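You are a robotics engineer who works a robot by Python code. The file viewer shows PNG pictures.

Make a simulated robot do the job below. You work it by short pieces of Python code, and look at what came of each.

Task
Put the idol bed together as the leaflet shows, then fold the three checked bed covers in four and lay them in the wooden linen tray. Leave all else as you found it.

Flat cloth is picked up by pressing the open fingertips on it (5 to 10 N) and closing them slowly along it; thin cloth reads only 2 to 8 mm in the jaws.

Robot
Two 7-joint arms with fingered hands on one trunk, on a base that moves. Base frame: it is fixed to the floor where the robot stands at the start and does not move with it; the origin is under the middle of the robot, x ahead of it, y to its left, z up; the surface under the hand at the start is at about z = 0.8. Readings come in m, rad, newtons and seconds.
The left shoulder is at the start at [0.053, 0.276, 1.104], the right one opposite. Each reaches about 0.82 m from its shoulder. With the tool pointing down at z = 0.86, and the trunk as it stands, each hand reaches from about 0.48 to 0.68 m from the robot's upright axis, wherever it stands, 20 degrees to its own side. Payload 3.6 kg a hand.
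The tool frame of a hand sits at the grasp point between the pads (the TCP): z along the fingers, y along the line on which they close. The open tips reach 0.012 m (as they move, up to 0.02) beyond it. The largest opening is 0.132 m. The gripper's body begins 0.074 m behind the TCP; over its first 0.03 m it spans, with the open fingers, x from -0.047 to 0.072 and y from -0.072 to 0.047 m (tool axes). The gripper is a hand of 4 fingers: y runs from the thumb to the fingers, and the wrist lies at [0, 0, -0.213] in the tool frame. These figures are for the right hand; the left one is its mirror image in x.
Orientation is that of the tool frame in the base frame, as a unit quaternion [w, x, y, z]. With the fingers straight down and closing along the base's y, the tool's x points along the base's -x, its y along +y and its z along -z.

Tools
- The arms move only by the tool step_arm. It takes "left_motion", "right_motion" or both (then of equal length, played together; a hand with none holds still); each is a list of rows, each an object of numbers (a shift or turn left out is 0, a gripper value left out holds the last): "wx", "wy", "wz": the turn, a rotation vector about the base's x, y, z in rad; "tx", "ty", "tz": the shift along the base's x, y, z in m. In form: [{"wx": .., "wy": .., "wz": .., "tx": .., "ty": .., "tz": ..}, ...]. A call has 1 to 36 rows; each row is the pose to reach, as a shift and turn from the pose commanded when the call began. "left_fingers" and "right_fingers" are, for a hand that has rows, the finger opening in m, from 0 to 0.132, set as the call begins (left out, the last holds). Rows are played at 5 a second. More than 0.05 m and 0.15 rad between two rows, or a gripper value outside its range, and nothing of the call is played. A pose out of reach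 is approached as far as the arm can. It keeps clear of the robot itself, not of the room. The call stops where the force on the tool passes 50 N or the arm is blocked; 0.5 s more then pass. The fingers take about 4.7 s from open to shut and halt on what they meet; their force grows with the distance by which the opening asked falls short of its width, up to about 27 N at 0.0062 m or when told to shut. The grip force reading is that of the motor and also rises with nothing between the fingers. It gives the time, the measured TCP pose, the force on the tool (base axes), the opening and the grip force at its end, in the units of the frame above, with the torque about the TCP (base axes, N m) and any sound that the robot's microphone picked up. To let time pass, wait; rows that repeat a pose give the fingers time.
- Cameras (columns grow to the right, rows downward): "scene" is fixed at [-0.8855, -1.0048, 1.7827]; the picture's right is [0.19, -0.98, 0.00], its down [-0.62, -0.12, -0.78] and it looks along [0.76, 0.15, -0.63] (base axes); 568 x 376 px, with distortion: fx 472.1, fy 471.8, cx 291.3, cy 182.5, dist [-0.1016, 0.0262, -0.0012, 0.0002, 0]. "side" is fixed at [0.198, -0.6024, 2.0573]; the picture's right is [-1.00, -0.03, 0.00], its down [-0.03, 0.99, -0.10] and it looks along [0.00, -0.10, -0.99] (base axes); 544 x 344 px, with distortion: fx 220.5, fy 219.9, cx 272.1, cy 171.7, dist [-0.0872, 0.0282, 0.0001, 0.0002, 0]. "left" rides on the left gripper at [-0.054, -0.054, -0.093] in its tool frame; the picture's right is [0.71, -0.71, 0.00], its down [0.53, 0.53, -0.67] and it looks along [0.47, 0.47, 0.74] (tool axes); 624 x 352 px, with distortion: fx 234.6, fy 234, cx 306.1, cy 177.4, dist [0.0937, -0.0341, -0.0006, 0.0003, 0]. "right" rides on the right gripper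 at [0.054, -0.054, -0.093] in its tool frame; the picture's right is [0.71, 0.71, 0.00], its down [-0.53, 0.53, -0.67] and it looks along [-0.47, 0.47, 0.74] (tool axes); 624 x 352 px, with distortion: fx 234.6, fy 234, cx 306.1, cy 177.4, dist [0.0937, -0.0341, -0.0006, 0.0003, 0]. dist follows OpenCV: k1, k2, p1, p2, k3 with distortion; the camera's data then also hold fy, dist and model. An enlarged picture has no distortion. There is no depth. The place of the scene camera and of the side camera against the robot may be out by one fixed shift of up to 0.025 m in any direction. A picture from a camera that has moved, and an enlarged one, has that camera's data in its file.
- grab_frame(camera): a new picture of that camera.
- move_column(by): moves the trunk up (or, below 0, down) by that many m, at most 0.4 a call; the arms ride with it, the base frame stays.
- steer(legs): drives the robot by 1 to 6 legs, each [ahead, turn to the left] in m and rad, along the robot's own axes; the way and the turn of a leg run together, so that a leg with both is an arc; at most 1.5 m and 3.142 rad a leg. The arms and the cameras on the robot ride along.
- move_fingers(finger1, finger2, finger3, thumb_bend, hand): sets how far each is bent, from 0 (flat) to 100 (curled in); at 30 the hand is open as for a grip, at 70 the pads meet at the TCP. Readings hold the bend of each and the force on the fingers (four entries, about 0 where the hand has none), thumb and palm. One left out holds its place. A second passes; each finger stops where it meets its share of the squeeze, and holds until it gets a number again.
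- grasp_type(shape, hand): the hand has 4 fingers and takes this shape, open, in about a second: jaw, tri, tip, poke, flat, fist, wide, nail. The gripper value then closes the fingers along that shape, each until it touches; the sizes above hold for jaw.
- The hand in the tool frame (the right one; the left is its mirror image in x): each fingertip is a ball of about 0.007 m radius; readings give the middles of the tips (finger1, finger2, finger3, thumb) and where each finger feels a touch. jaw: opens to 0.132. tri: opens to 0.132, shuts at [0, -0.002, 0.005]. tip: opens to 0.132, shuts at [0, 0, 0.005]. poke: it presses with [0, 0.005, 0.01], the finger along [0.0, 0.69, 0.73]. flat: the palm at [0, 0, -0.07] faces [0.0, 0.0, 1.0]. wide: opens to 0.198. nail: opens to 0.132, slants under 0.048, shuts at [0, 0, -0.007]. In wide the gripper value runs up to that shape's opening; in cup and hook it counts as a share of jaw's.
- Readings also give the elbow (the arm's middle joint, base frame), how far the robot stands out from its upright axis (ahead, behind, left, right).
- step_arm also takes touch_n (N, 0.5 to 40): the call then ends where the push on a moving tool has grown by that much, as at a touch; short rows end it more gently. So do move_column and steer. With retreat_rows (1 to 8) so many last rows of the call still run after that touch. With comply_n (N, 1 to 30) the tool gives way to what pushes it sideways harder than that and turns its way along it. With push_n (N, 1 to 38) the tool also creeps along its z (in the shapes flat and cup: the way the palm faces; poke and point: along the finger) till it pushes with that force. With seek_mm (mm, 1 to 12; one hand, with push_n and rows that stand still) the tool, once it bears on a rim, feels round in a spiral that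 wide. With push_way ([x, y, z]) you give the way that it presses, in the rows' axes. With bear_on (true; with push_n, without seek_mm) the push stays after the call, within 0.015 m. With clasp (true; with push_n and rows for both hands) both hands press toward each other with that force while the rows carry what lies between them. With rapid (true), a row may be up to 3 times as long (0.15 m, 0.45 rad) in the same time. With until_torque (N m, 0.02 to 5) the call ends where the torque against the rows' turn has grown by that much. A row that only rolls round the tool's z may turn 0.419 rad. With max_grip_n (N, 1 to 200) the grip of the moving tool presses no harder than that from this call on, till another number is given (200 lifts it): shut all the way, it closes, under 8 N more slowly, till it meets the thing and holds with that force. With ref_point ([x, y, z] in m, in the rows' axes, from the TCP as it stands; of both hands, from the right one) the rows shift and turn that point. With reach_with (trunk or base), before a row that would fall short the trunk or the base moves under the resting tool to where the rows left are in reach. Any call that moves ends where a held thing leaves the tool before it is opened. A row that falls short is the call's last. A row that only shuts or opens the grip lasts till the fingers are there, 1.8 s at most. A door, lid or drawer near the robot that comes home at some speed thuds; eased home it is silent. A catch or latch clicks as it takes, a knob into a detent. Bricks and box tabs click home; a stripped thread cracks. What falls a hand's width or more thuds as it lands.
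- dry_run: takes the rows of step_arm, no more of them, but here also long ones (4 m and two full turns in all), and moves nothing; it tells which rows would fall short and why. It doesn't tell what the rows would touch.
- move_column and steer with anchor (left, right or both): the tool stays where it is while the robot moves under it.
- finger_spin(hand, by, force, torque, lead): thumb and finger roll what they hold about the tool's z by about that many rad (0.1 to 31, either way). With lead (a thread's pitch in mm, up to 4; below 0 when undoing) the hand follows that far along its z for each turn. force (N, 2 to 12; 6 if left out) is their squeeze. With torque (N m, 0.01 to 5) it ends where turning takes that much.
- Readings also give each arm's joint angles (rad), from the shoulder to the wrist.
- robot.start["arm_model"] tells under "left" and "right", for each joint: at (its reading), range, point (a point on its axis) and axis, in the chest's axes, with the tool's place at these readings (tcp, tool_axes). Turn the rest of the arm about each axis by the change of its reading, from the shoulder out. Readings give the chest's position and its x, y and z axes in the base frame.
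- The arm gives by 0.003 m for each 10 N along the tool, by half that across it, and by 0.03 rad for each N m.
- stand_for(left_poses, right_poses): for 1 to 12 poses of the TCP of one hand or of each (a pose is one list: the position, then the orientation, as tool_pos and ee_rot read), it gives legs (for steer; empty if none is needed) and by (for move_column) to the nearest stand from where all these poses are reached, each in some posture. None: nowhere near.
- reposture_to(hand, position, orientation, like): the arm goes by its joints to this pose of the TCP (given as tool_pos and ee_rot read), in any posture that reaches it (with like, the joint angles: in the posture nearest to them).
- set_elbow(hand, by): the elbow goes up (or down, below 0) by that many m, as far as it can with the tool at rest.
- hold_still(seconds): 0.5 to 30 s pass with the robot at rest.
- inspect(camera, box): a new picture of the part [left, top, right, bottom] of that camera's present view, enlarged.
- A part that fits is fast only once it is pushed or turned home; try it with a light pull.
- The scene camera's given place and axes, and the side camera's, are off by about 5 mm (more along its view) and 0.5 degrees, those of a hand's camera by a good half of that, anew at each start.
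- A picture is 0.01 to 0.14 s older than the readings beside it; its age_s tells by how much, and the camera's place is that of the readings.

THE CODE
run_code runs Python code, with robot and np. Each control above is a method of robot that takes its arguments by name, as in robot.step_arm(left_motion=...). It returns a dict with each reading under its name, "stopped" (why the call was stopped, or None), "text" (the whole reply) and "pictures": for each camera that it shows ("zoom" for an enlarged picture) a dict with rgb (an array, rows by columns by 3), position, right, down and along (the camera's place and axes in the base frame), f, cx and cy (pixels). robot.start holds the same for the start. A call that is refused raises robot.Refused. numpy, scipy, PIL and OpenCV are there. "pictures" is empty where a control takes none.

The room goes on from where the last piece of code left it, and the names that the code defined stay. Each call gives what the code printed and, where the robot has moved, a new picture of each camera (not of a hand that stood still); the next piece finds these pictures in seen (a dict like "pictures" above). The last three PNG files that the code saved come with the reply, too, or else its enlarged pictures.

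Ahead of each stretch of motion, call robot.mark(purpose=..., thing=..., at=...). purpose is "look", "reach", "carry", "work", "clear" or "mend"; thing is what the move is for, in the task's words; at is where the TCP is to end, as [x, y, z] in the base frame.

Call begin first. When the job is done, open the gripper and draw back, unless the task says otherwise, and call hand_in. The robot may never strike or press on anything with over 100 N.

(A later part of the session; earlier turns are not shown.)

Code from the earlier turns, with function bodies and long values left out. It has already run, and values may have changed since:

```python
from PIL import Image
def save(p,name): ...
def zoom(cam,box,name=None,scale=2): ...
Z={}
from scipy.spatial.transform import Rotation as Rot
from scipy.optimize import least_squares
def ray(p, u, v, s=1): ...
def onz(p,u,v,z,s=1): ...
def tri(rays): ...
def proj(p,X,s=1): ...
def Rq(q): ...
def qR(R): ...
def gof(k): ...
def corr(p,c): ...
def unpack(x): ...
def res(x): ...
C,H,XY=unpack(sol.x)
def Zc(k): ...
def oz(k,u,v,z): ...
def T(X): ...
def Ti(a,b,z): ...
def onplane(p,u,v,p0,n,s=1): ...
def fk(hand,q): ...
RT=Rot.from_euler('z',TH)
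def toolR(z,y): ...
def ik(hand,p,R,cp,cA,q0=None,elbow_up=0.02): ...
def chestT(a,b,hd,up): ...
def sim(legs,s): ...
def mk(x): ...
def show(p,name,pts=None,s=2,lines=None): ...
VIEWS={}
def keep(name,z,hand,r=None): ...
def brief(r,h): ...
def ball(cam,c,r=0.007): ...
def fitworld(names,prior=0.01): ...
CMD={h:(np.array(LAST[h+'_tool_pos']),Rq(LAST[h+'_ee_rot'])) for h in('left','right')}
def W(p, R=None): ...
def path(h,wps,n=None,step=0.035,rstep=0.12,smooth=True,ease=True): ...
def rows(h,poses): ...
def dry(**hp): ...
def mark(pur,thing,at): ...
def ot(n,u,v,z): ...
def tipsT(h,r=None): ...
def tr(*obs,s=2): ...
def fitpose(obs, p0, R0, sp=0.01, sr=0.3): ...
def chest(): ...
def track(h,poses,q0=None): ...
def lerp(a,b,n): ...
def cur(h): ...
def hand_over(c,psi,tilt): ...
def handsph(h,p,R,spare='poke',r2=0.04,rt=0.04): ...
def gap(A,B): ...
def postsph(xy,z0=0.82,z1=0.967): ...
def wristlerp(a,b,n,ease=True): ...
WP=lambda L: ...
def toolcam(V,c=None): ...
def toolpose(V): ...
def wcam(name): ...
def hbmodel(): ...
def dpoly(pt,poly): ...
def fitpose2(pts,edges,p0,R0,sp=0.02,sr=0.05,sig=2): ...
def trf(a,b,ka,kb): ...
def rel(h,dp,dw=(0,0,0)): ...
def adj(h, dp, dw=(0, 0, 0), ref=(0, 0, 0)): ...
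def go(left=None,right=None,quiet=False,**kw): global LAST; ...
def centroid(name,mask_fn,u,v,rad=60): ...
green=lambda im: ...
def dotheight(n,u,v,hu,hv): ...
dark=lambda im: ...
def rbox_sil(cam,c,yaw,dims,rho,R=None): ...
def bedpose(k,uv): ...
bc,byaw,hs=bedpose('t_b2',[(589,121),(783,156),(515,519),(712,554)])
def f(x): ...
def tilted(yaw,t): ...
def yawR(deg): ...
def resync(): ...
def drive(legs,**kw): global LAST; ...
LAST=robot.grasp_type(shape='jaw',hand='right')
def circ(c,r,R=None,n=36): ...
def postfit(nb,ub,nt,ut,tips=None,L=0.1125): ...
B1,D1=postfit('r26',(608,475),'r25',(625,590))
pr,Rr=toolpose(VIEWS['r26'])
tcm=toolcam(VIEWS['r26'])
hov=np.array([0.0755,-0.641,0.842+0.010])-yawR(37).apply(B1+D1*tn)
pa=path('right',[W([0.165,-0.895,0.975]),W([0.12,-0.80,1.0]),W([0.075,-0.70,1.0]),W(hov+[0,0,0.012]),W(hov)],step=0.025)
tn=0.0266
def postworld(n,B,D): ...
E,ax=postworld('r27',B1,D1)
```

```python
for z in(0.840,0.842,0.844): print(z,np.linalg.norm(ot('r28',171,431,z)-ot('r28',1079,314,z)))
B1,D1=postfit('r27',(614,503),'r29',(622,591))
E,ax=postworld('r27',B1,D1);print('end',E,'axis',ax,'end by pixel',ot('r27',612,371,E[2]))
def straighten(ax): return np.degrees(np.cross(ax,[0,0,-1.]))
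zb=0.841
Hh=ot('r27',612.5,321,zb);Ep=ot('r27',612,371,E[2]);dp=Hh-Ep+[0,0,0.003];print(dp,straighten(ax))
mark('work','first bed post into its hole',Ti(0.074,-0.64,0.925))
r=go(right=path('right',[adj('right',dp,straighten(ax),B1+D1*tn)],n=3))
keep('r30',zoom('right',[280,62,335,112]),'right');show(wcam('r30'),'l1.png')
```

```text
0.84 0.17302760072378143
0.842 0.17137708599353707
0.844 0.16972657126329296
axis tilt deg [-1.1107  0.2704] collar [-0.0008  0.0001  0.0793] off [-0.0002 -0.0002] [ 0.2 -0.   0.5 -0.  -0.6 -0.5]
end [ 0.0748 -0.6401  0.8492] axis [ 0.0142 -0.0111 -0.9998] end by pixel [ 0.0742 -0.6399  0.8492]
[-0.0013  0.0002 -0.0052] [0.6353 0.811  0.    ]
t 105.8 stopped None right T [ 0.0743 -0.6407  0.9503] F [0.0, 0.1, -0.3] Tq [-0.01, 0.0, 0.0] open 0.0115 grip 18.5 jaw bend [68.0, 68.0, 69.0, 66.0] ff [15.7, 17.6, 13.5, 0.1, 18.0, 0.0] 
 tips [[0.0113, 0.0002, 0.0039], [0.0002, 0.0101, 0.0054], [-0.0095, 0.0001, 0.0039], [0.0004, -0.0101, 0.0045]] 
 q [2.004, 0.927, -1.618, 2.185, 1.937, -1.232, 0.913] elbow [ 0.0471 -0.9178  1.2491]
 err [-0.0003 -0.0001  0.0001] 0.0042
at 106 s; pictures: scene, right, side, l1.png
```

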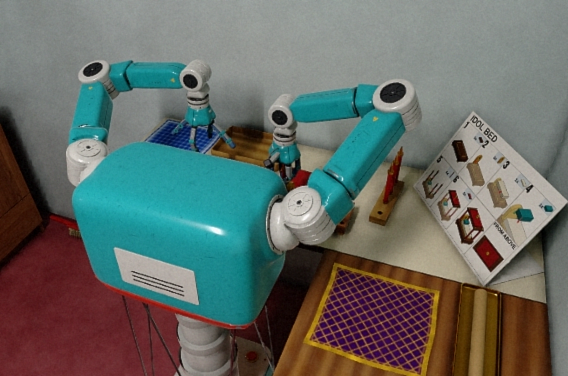

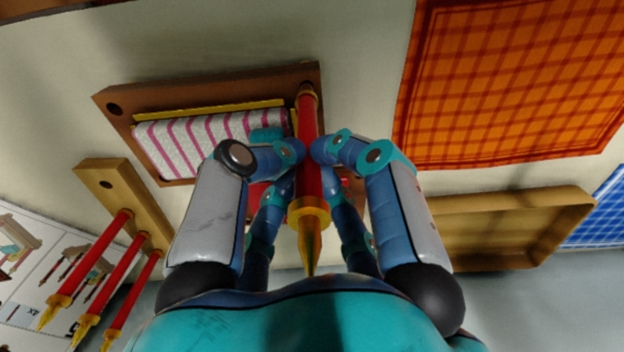

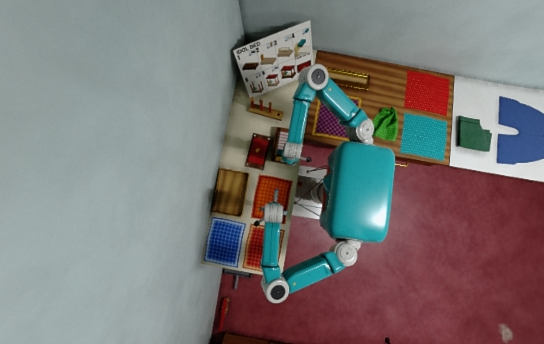

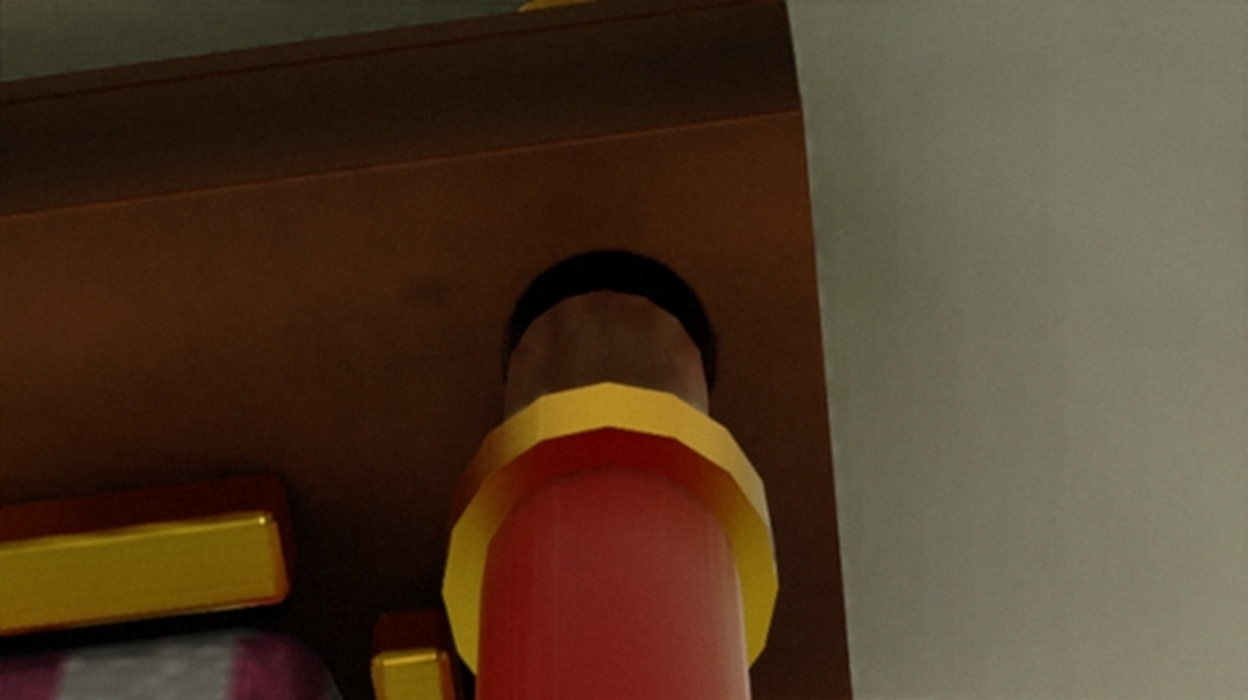

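```python
r=go(right=[adj('right',[0,0.0002,-0.003*k]) for k in range(1,8)],touch_n=4)
keep('r31',zoom('right',[280,62,335,112]),'right');show(wcam('r31'),'l1.png')
```

```text
t 107.1 stopped stopped in row 4 (right hand): the force on the tool changed by as much as was asked; the commanded pose now lies on the row's line, as far along as the tool got right T [ 0.0751 -0.6403  0.945 ] F [0.0, 0.1, 0.7] Tq [-0.04, 0.01, 0.01] open 0.0119 grip 24.8 jaw bend [68.0, 69.0, 69.0, 67.0] ff [20.7, 23.1, 18.6, 0.0, 23.9, 0.0] 
 tips [[0.0113, 0.0002, 0.0039], [0.0002, 0.0103, 0.004], [-0.0095, 0.0001, 0.0039], [0.0, -0.0098, 0.0038]] 
 q [1.993, 0.92, -1.623, 2.187, 1.922, -1.225, 0.92] elbow [ 0.049  -0.9164  1.246 ]
 err [0.0004 0.0001 0.0158] 0.0042
["stopped in row 4 (right hand): the force on the tool changed by as much as was asked; the commanded pose now lies on the row's line, as far along as the tool got"]
at 107 s; pictures: scene, right, side, l1.png
```

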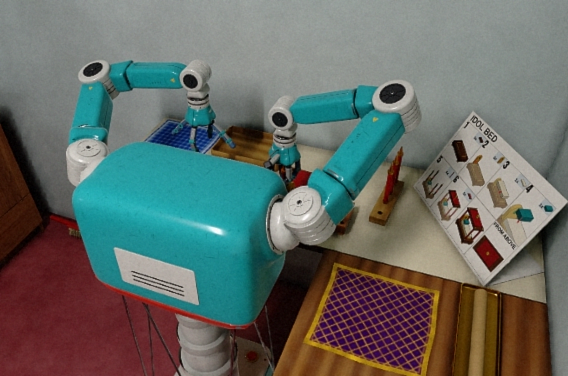

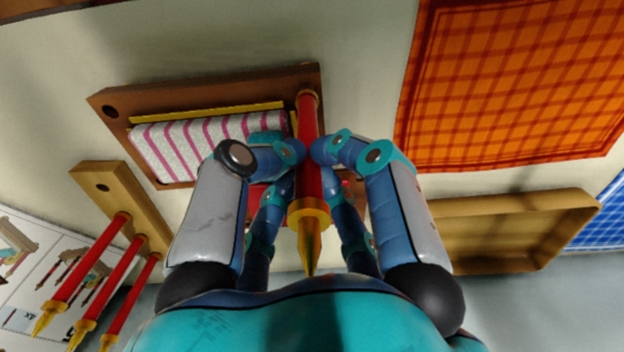

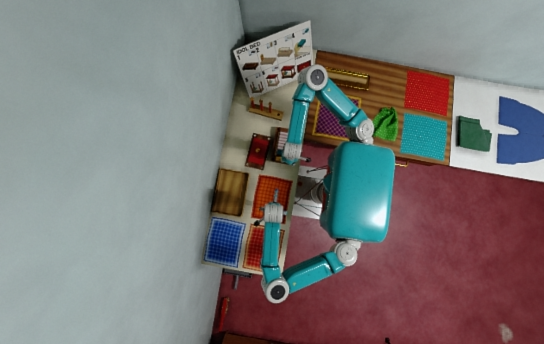

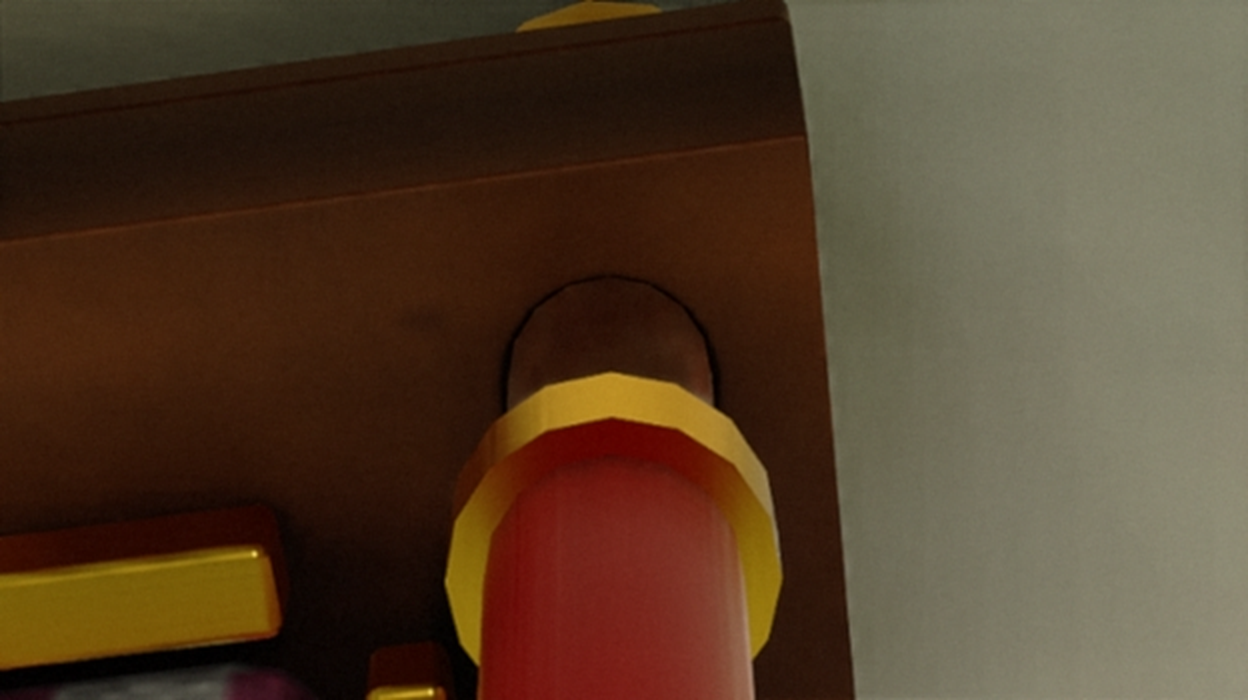

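```python
r=go(right=[adj('right',[-0.0005,0,-0.003*k]) for k in range(1,11)],touch_n=24)
keep('r32',zoom('right',[280,72,335,122]),'right');show(wcam('r32'),'l1.png')
keep('r33',zoom('right',[215,50,405,250]),'right');show(wcam('r33'),'l2.png')
```

```text
t 109.5 stopped None right T [ 0.0742 -0.6391  0.9232] F [-0.3, 0.0, 18.9] Tq [-0.02, -0.01, 0.0] open 0.013 grip 26.9 jaw bend [69.0, 69.0, 70.0, 66.0] ff [26.3, 27.5, 25.4, 0.0, 30.3, 0.0] 
 tips [[0.0113, 0.0002, 0.0039], [0.0002, 0.0103, 0.004], [-0.0101, 0.0, 0.003], [0.0, -0.0098, 0.0038]] 
 q [1.953, 0.899, -1.649, 2.203, 1.85, -1.189, 0.956] elbow [ 0.0569 -0.9144  1.234 ]
 err [-0.0004  0.0012  0.0082] 0.009
at 110 s; pictures: scene, right, side, l1.png, l2.png
```

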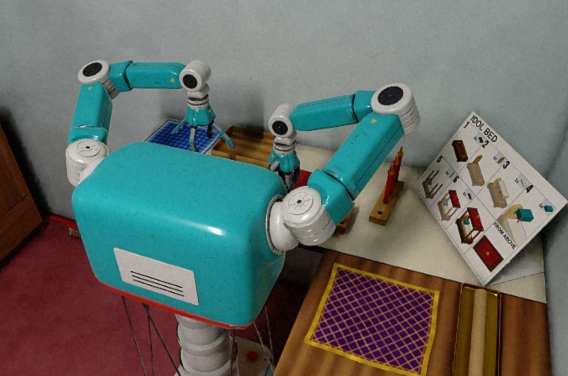

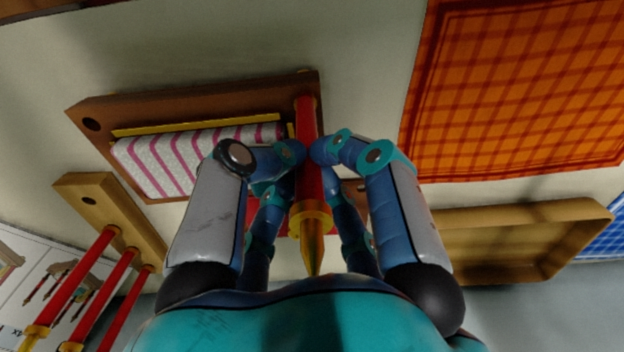

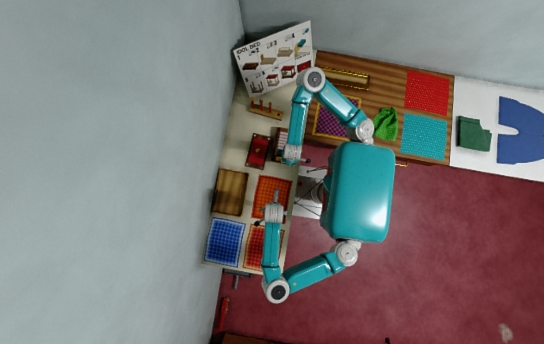

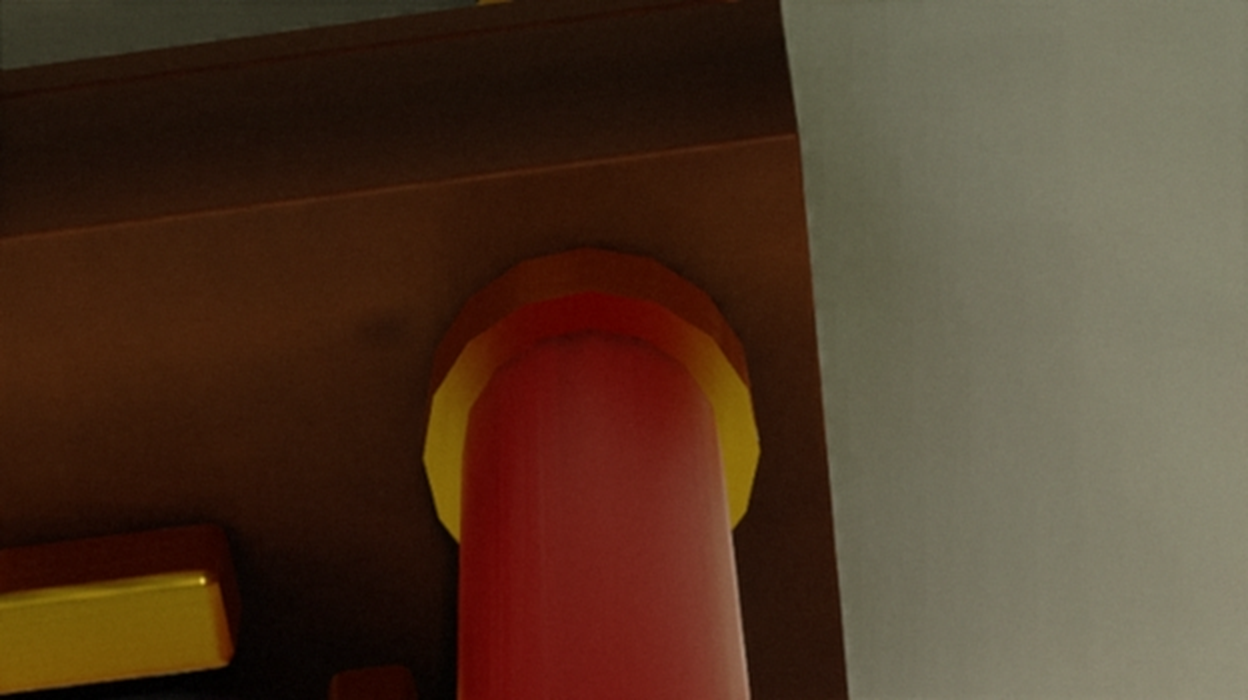

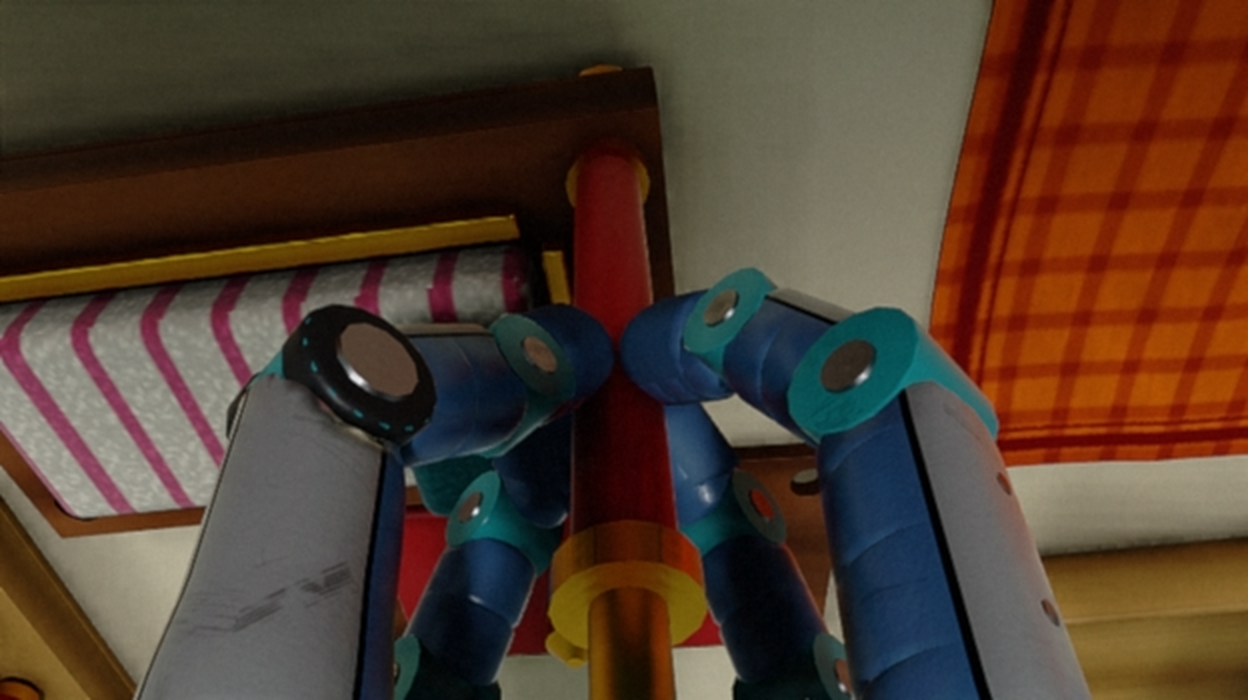

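```python
zb=0.840
h=ot('r31',610,384,zb)-ot('r31',806,137,zb);c=ot('r32',797,133,zb)+h
for gapz in(0,0.001,0.002):
    uv=proj(wcam('r32'),circ(Ti(c[0],c[1],zb+gapz),0.009),2);uv2=proj(wcam('r32'),circ(Ti(c[0],c[1],zb+gapz+0.005),0.009),2);print(gapz,uv[:,1].min(),uv2[:,1].min(),uv2[:,0].min(),uv2[:,0].max())
r=go(right=[adj('right',[0,0,d]) for d in(0.004,0.008,0.011,0.013,0.013,0.013)])
keep('r34',zoom('right',[280,72,335,122]),'right');show(wcam('r34'),'l1.png')
```

```text
0 229.73195865908588 266.8200798934208 418.34697165927275 753.701267363956
0.001 237.0251856162206 274.42829546537405 417.78583255963576 754.5328878193994
0.002 244.3798255974873 282.1019541082137 417.22001433856553 755.3714459359519
t 110.8 stopped None right T [ 0.074  -0.6407  0.9272] F [0.1, -0.1, -3.6] Tq [-0.02, 0.0, 0.0] open 0.0122 grip 27.0 jaw bend [68.0, 69.0, 69.0, 66.0] ff [23.6, 23.9, 23.4, 0.1, 24.1, 0.1] 
 tips [[0.0113, 0.0002, 0.0039], [0.0002, 0.0103, 0.004], [-0.0108, -0.0003, 0.0032], [0.0, -0.0098, 0.0038]] 
 q [1.958, 0.906, -1.641, 2.199, 1.869, -1.201, 0.946] elbow [ 0.0548 -0.9156  1.2361]
 err [-0.0005 -0.0004 -0.0008] 0.0033
at 111 s; pictures: scene, right, side, l1.png
```

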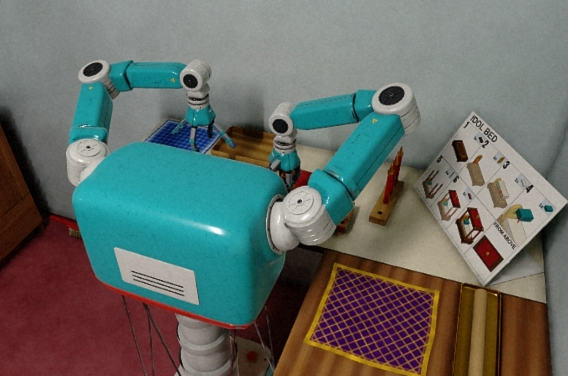

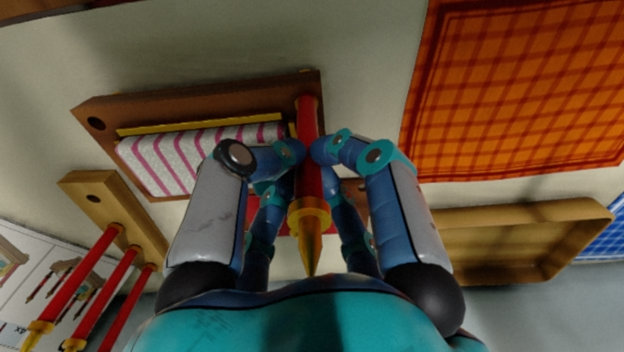

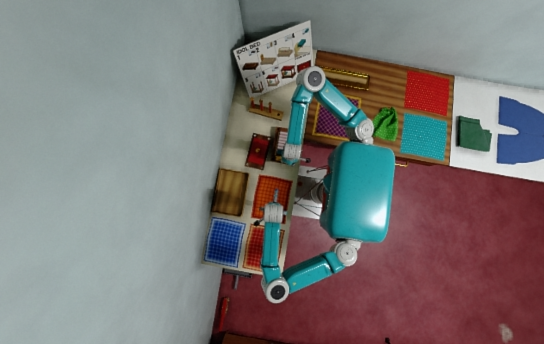

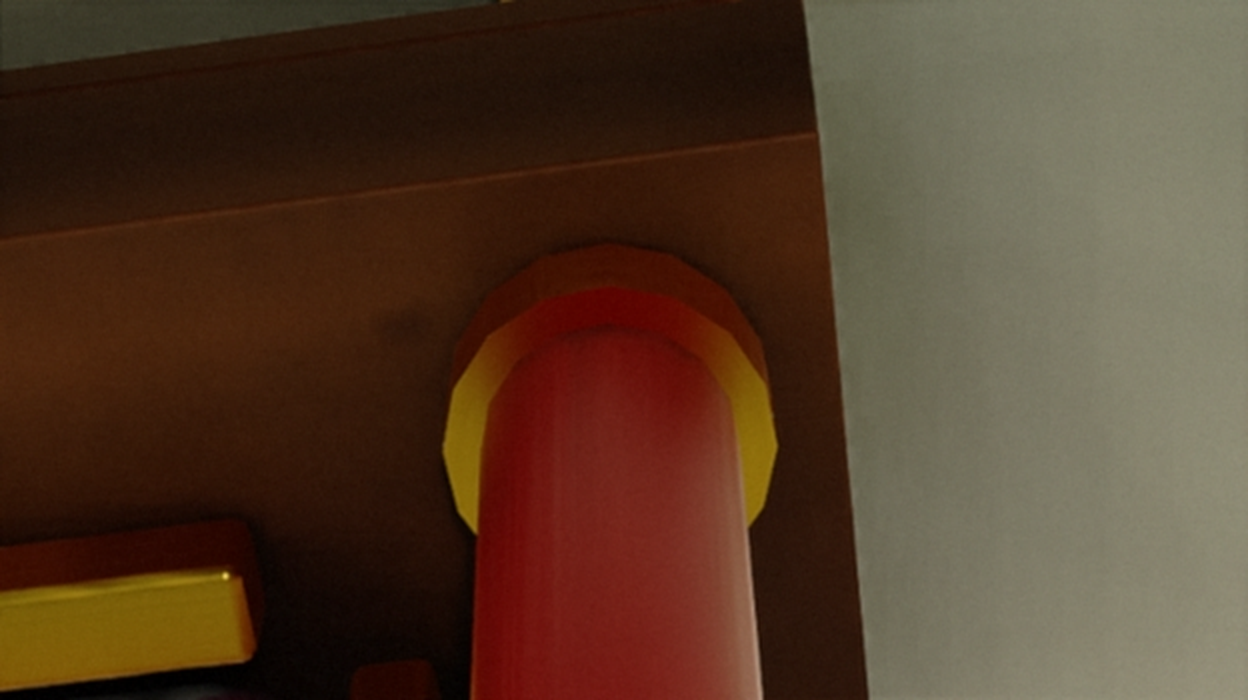

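```python
from scipy.optimize import brentq
def ringh(n,c,y,r=0.009): return brentq(lambda g:proj(wcam(n),circ(Ti(c[0],c[1],zb+g),r,n=72),2)[:,1].min()-y,-0.02,0.05)
c31=ot('r31',610,383,zb);print('r31',ringh('r31',c31,372),ringh('r31',c31,418),'hole near edge',proj(wcam('r31'),circ(Ti(*c31),0.0064,n=72),2)[:,1].min(),np.ptp(proj(wcam('r31'),circ(Ti(*c31),0.0064,n=72),2)[:,0]))
h=c31-ot('r31',806,137,zb);print(h)
for n,cu,ya,yb in(('r32',(797,133),247,292),('r34',(817,131),243,286)):
    c=ot(n,*cu,zb)+h;print(n,ringh(n,c,ya),ringh(n,c,yb))
print(ot('r30',610,358,zb)-ot('r30',801,110,zb),ot('r27',612.5,321,zb)-ot('r27',738,157,zb))
Z['s_p1']=zoom('scene',[262,150,322,215],'l1.png')
keep('l21',zoom('left',[375,180,435,230]),'left');z=VIEWS['l21']['pic']['rgb'].astype(float);im=Image.fromarray((255*(z/255)**0.55).astype('uint8'));im.resize((im.width*2,im.height*2),Image.LANCZOS).save('l2.png')
```

```text
r31 0.02203497304985577 0.028256674521985072 hole near edge 272.9004614761966 216.40421022462027
[ 0.0122 -0.0129  0.    ]
r32 0.002545778521893159 0.008462087886480492
r34 0.0026823407668329522 0.008579712634789372
[ 0.0126 -0.0129  0.    ] [ 0.0127 -0.0129  0.    ]
at 111 s; pictures: l1.png, l2.png
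```

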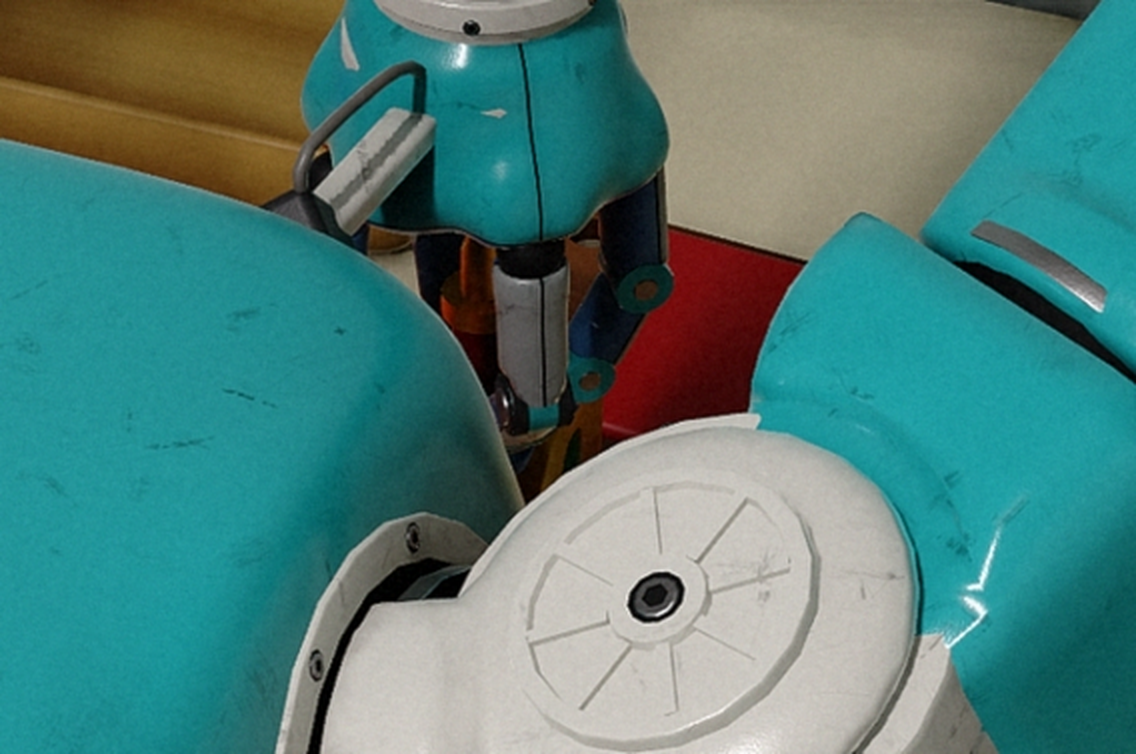

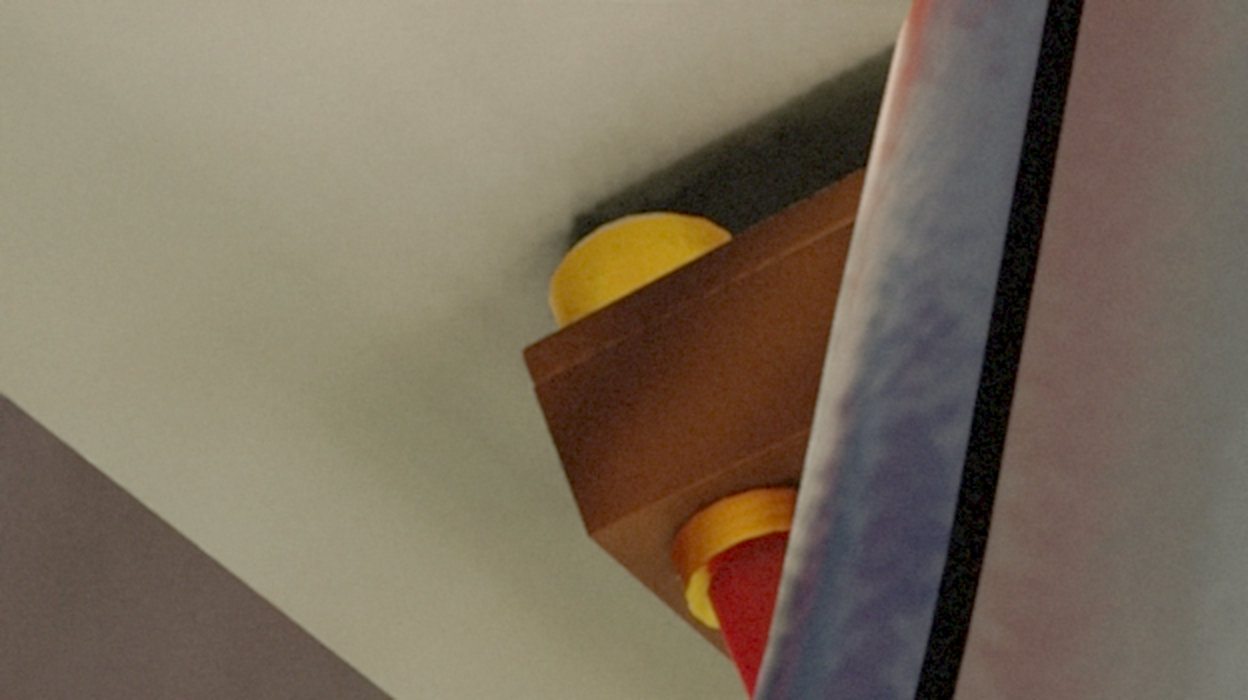

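```python
zl=0.8445;cl=ot('l21',590,537,zl)+Rot.from_euler('z',-1,degrees=True).apply([0.013,-0.013,0])
def f(x):
    pl_=proj(wcam('l21'),circ(Ti(cl[0]+x[1],cl[1],zl+x[0]),0.009,n=72),2);return [dpoly(np.array(q,float),pl_) for q in[(672,548),(690,517),(730,495),(790,488)]]
s=least_squares(f,[0.001,0.0003],x_scale=0.001,diff_step=1e-2);print(s.x,s.fun)
print('hole off in l20',ot('l20',660,497,zl)-ot('l20',562,493,zl))
```

```text
[-0.0001  0.0001] [-0.5767  0.5719  0.3151 -0.653 ]
hole off in l20 [ 0.0117 -0.0133  0.    ]
at 111 s; pictures: none, as the robot has not moved
```

```python
def release_post(thing,nxt,yaw,via=None):
    mark('clear',thing,CMD['right'][0]+[0,0,0.08])
    go(right=[adj('right',[0,0,-0.003])],quiet=True)
    r=go(right=[CMD['right']]*2,right_fingers=0.036,quiet=True);print('open',r['right_opening'],r['right_finger forces'],r['right_force'])
    p=T(CMD['right'][0]);wp=[W([p[0],p[1],1.005])]
    if via is not None: wp.append(W(via))
    wp.append(W(nxt,yawR(yaw)))
    return wp
wp=release_post('first bed post',[0.2207,-0.9128,0.995],37,[0.14,-0.77,1.025])
mark('reach','second bed post',Ti(0.2207,-0.9128,0.912))
r=go(right=path('right',wp,step=0.035))
keep('r35',zoom('right',[255,60,365,200]),'right');show(wcam('r35'),'l1.png')
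Z['t_b8']=zoom('side',[245,120,305,172],'l2.png')
```

```text
open 0.0362 [0.0, 0.0, 0.1, 0.0, 0.0, 0.0] [0.0, 0.1, -0.2]
t 115.9 stopped None right T [ 0.2198 -0.9135  0.9946] F [-0.1, 0.2, 0.0] Tq [-0.04, -0.02, -0.01] open 0.0362 grip 0.0 jaw bend [60.0, 59.0, 59.0, 59.0] ff [0.1, 0.0, 0.0, 0.0, 0.0, 0.0] 
 tips [[0.0234, 0.0002, 0.0043], [0.0001, 0.0251, 0.0055], [-0.0229, 0.0002, 0.005], [-0.0004, -0.0233, 0.0052]] 
 q [1.834, 1.415, -1.644, 1.641, 1.93, -1.518, -0.094] elbow [-0.0403 -1.0432  1.214 ]
 err [-0.0009 -0.0007 -0.0004] 0.0068
at 116 s; pictures: scene, right, side, l1.png, l2.png
```

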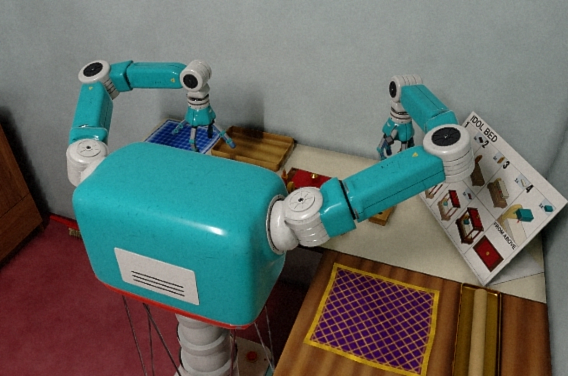

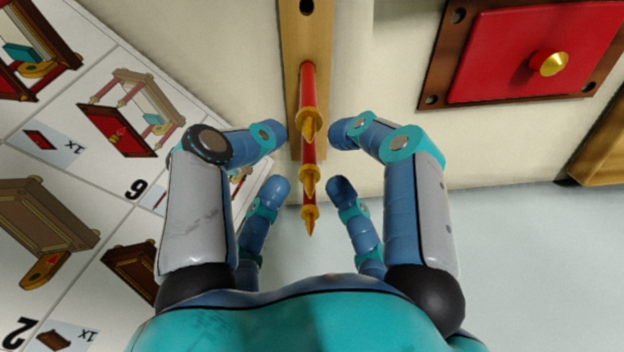

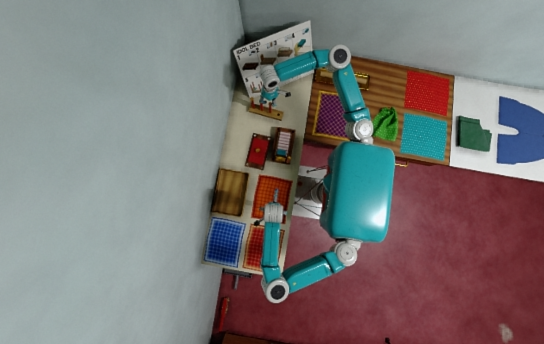

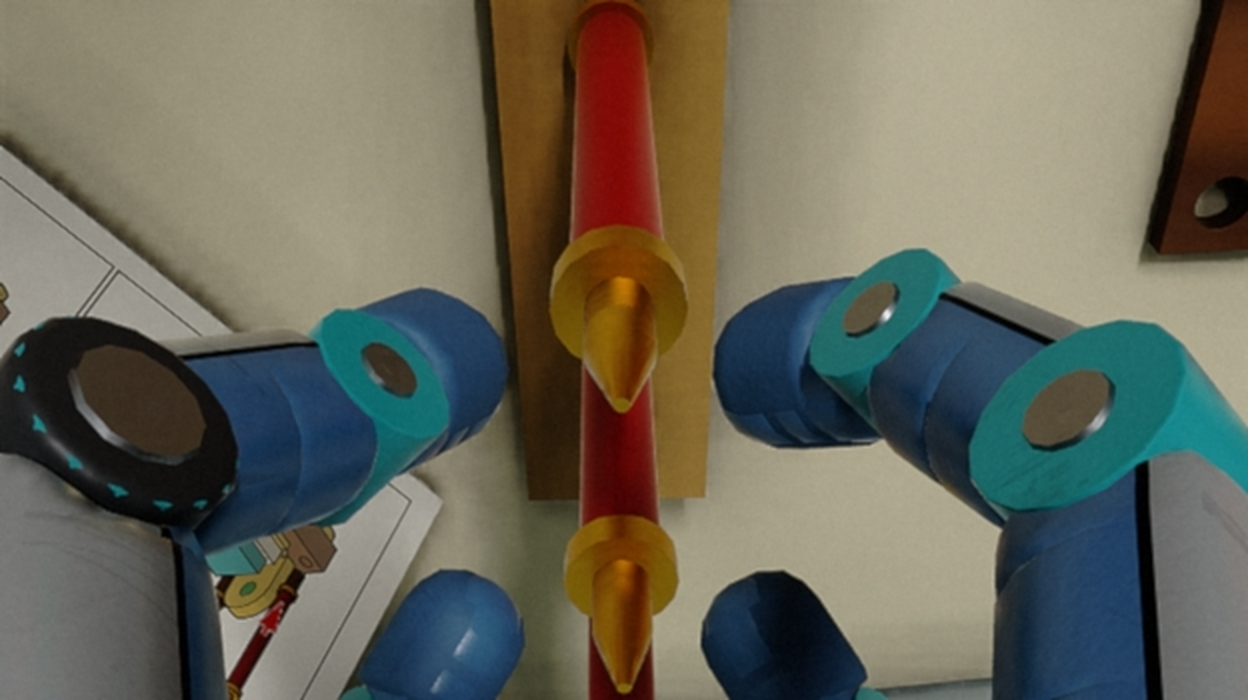

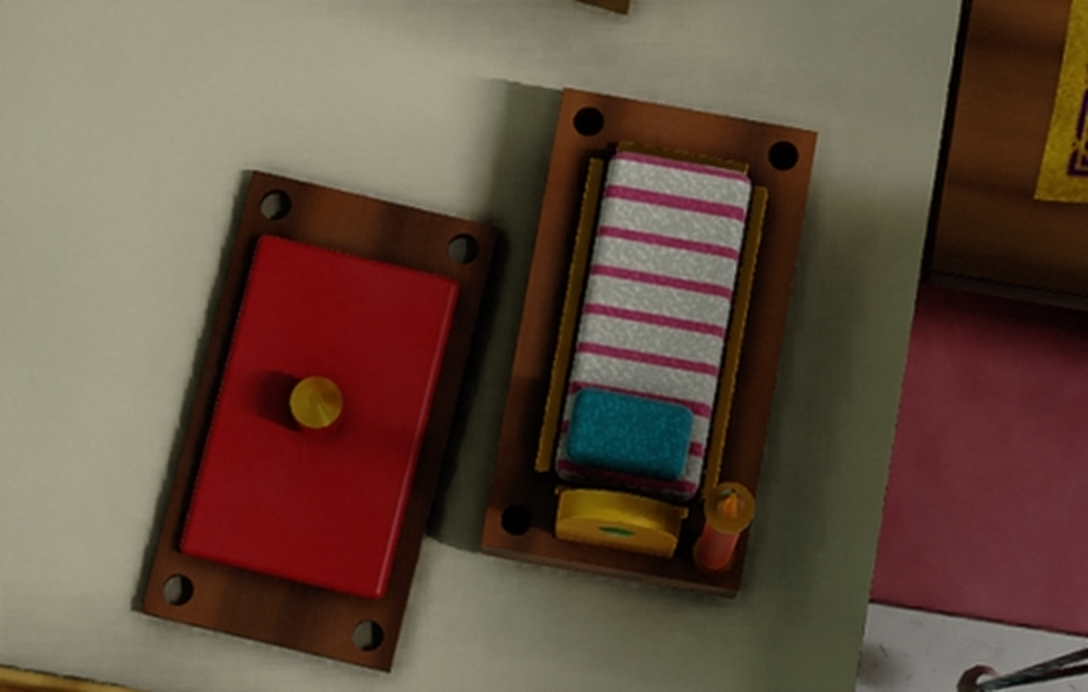

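```python
print('post1 tip',T(oz('t_b8',731,493,H['bed']+0.1425)),'hole',hs[3])
c_=ot('r35',620,306,0.943);print(c_)
def take_post(c_,thing,dest):
    g=np.array([c_[0]+0.0005,c_[1],0.912])
    go(right=path('right',[W([g[0],g[1],0.97]),W(g)],step=0.02),quiet=True)
    r=go(right=[CMD['right']]*2,right_fingers=0.004,quiet=True);print('grip',r['right_opening'],r['right_finger forces'],r['right_force'],r['right_fingertips'])
    mark('carry',thing,Ti(dest[0],dest[1],0.925))
    r=go(right=[adj('right',[0,0,d]) for d in(0.004,0.012,0.024,0.038)],quiet=True);print('lift',r['right_force'],r['stopped'])
take_post(c_,'second bed post',[0.158,-0.641])
keep('r36',zoom('right',[215,50,405,250]),'right');show(wcam('r36'),'l1.png')
```

```text
post1 tip [ 0.0748 -0.6409  0.98  ] hole [ 0.0714 -0.6402  0.8375]
[ 0.2209 -0.9121  0.943 ]
grip 0.0095 [20.3, 22.7, 20.0, 0.0, 19.9, 0.0] [-0.1, 0.1, 0.2] [[0.0099, 0.0007, 0.0042], [-0.0003, 0.0124, 0.0047], [-0.009, -0.0001, 0.0047], [0.0002, -0.0074, 0.0041]]
lift [0.1, 0.0, -0.7] None
at 121 s; pictures: scene, right, side, l1.png
```

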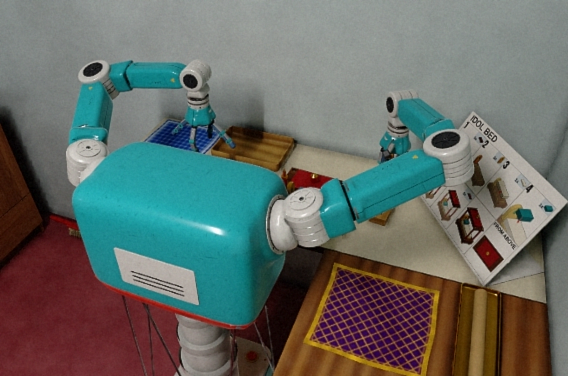

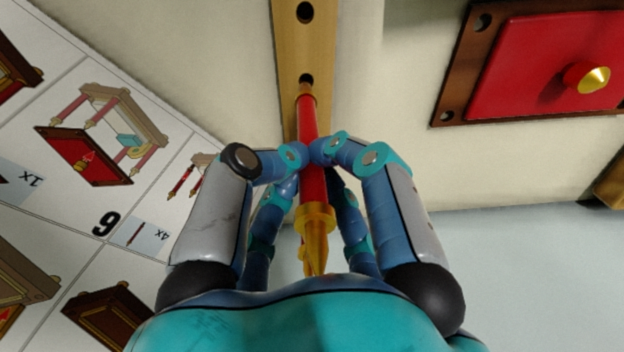

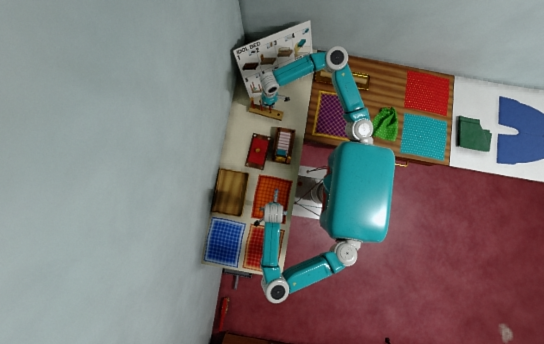

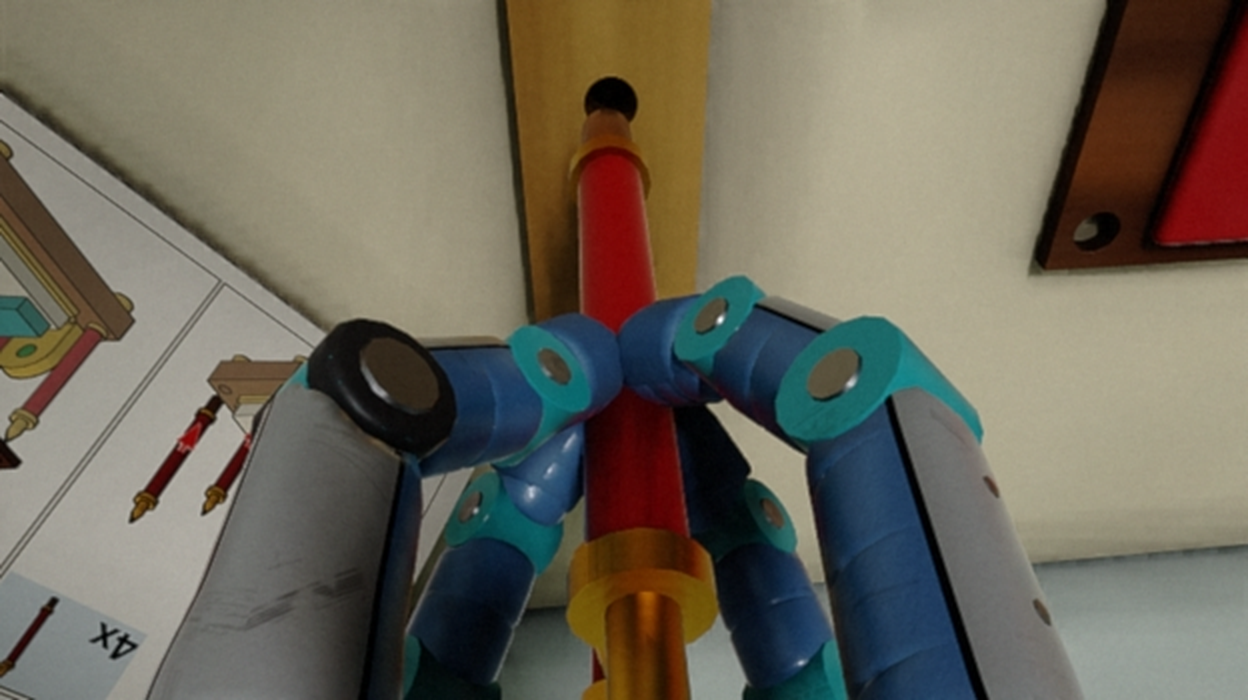

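```python
tips1=[[0.0113,0.0002,0.0039],[0.0002,0.0103,0.004],[-0.0101,0.0,0.003],[0.0,-0.0098,0.0038]]
Bx,Dx=postfit('r32',(591,452),'r33',(629,605),tips1);print('post1 seated by hand cam',postworld('r32',Bx,Dx))
keep('r37',zoom('right',[280,60,335,125]),'right');show(wcam('r37'),'l1.png')
Z['t_p2']=zoom('side',[250,92,294,125],'l2.png');Z['t_p1']=zoom('side',[270,148,304,172],'l3.png')
```

```text
axis tilt deg [-1.2357 -0.8359] collar [-0.0011 -0.0009  0.0779] off [-0.0001 -0.0001] [ 0.  -0.   0.2 -0.  -0.3 -0.2]
post1 seated by hand cam (array([ 0.0736, -0.6401,  0.8188]), array([-0.0041, -0.0139, -0.9999]))
at 121 s; pictures: l1.png, l2.png, l3.png
```

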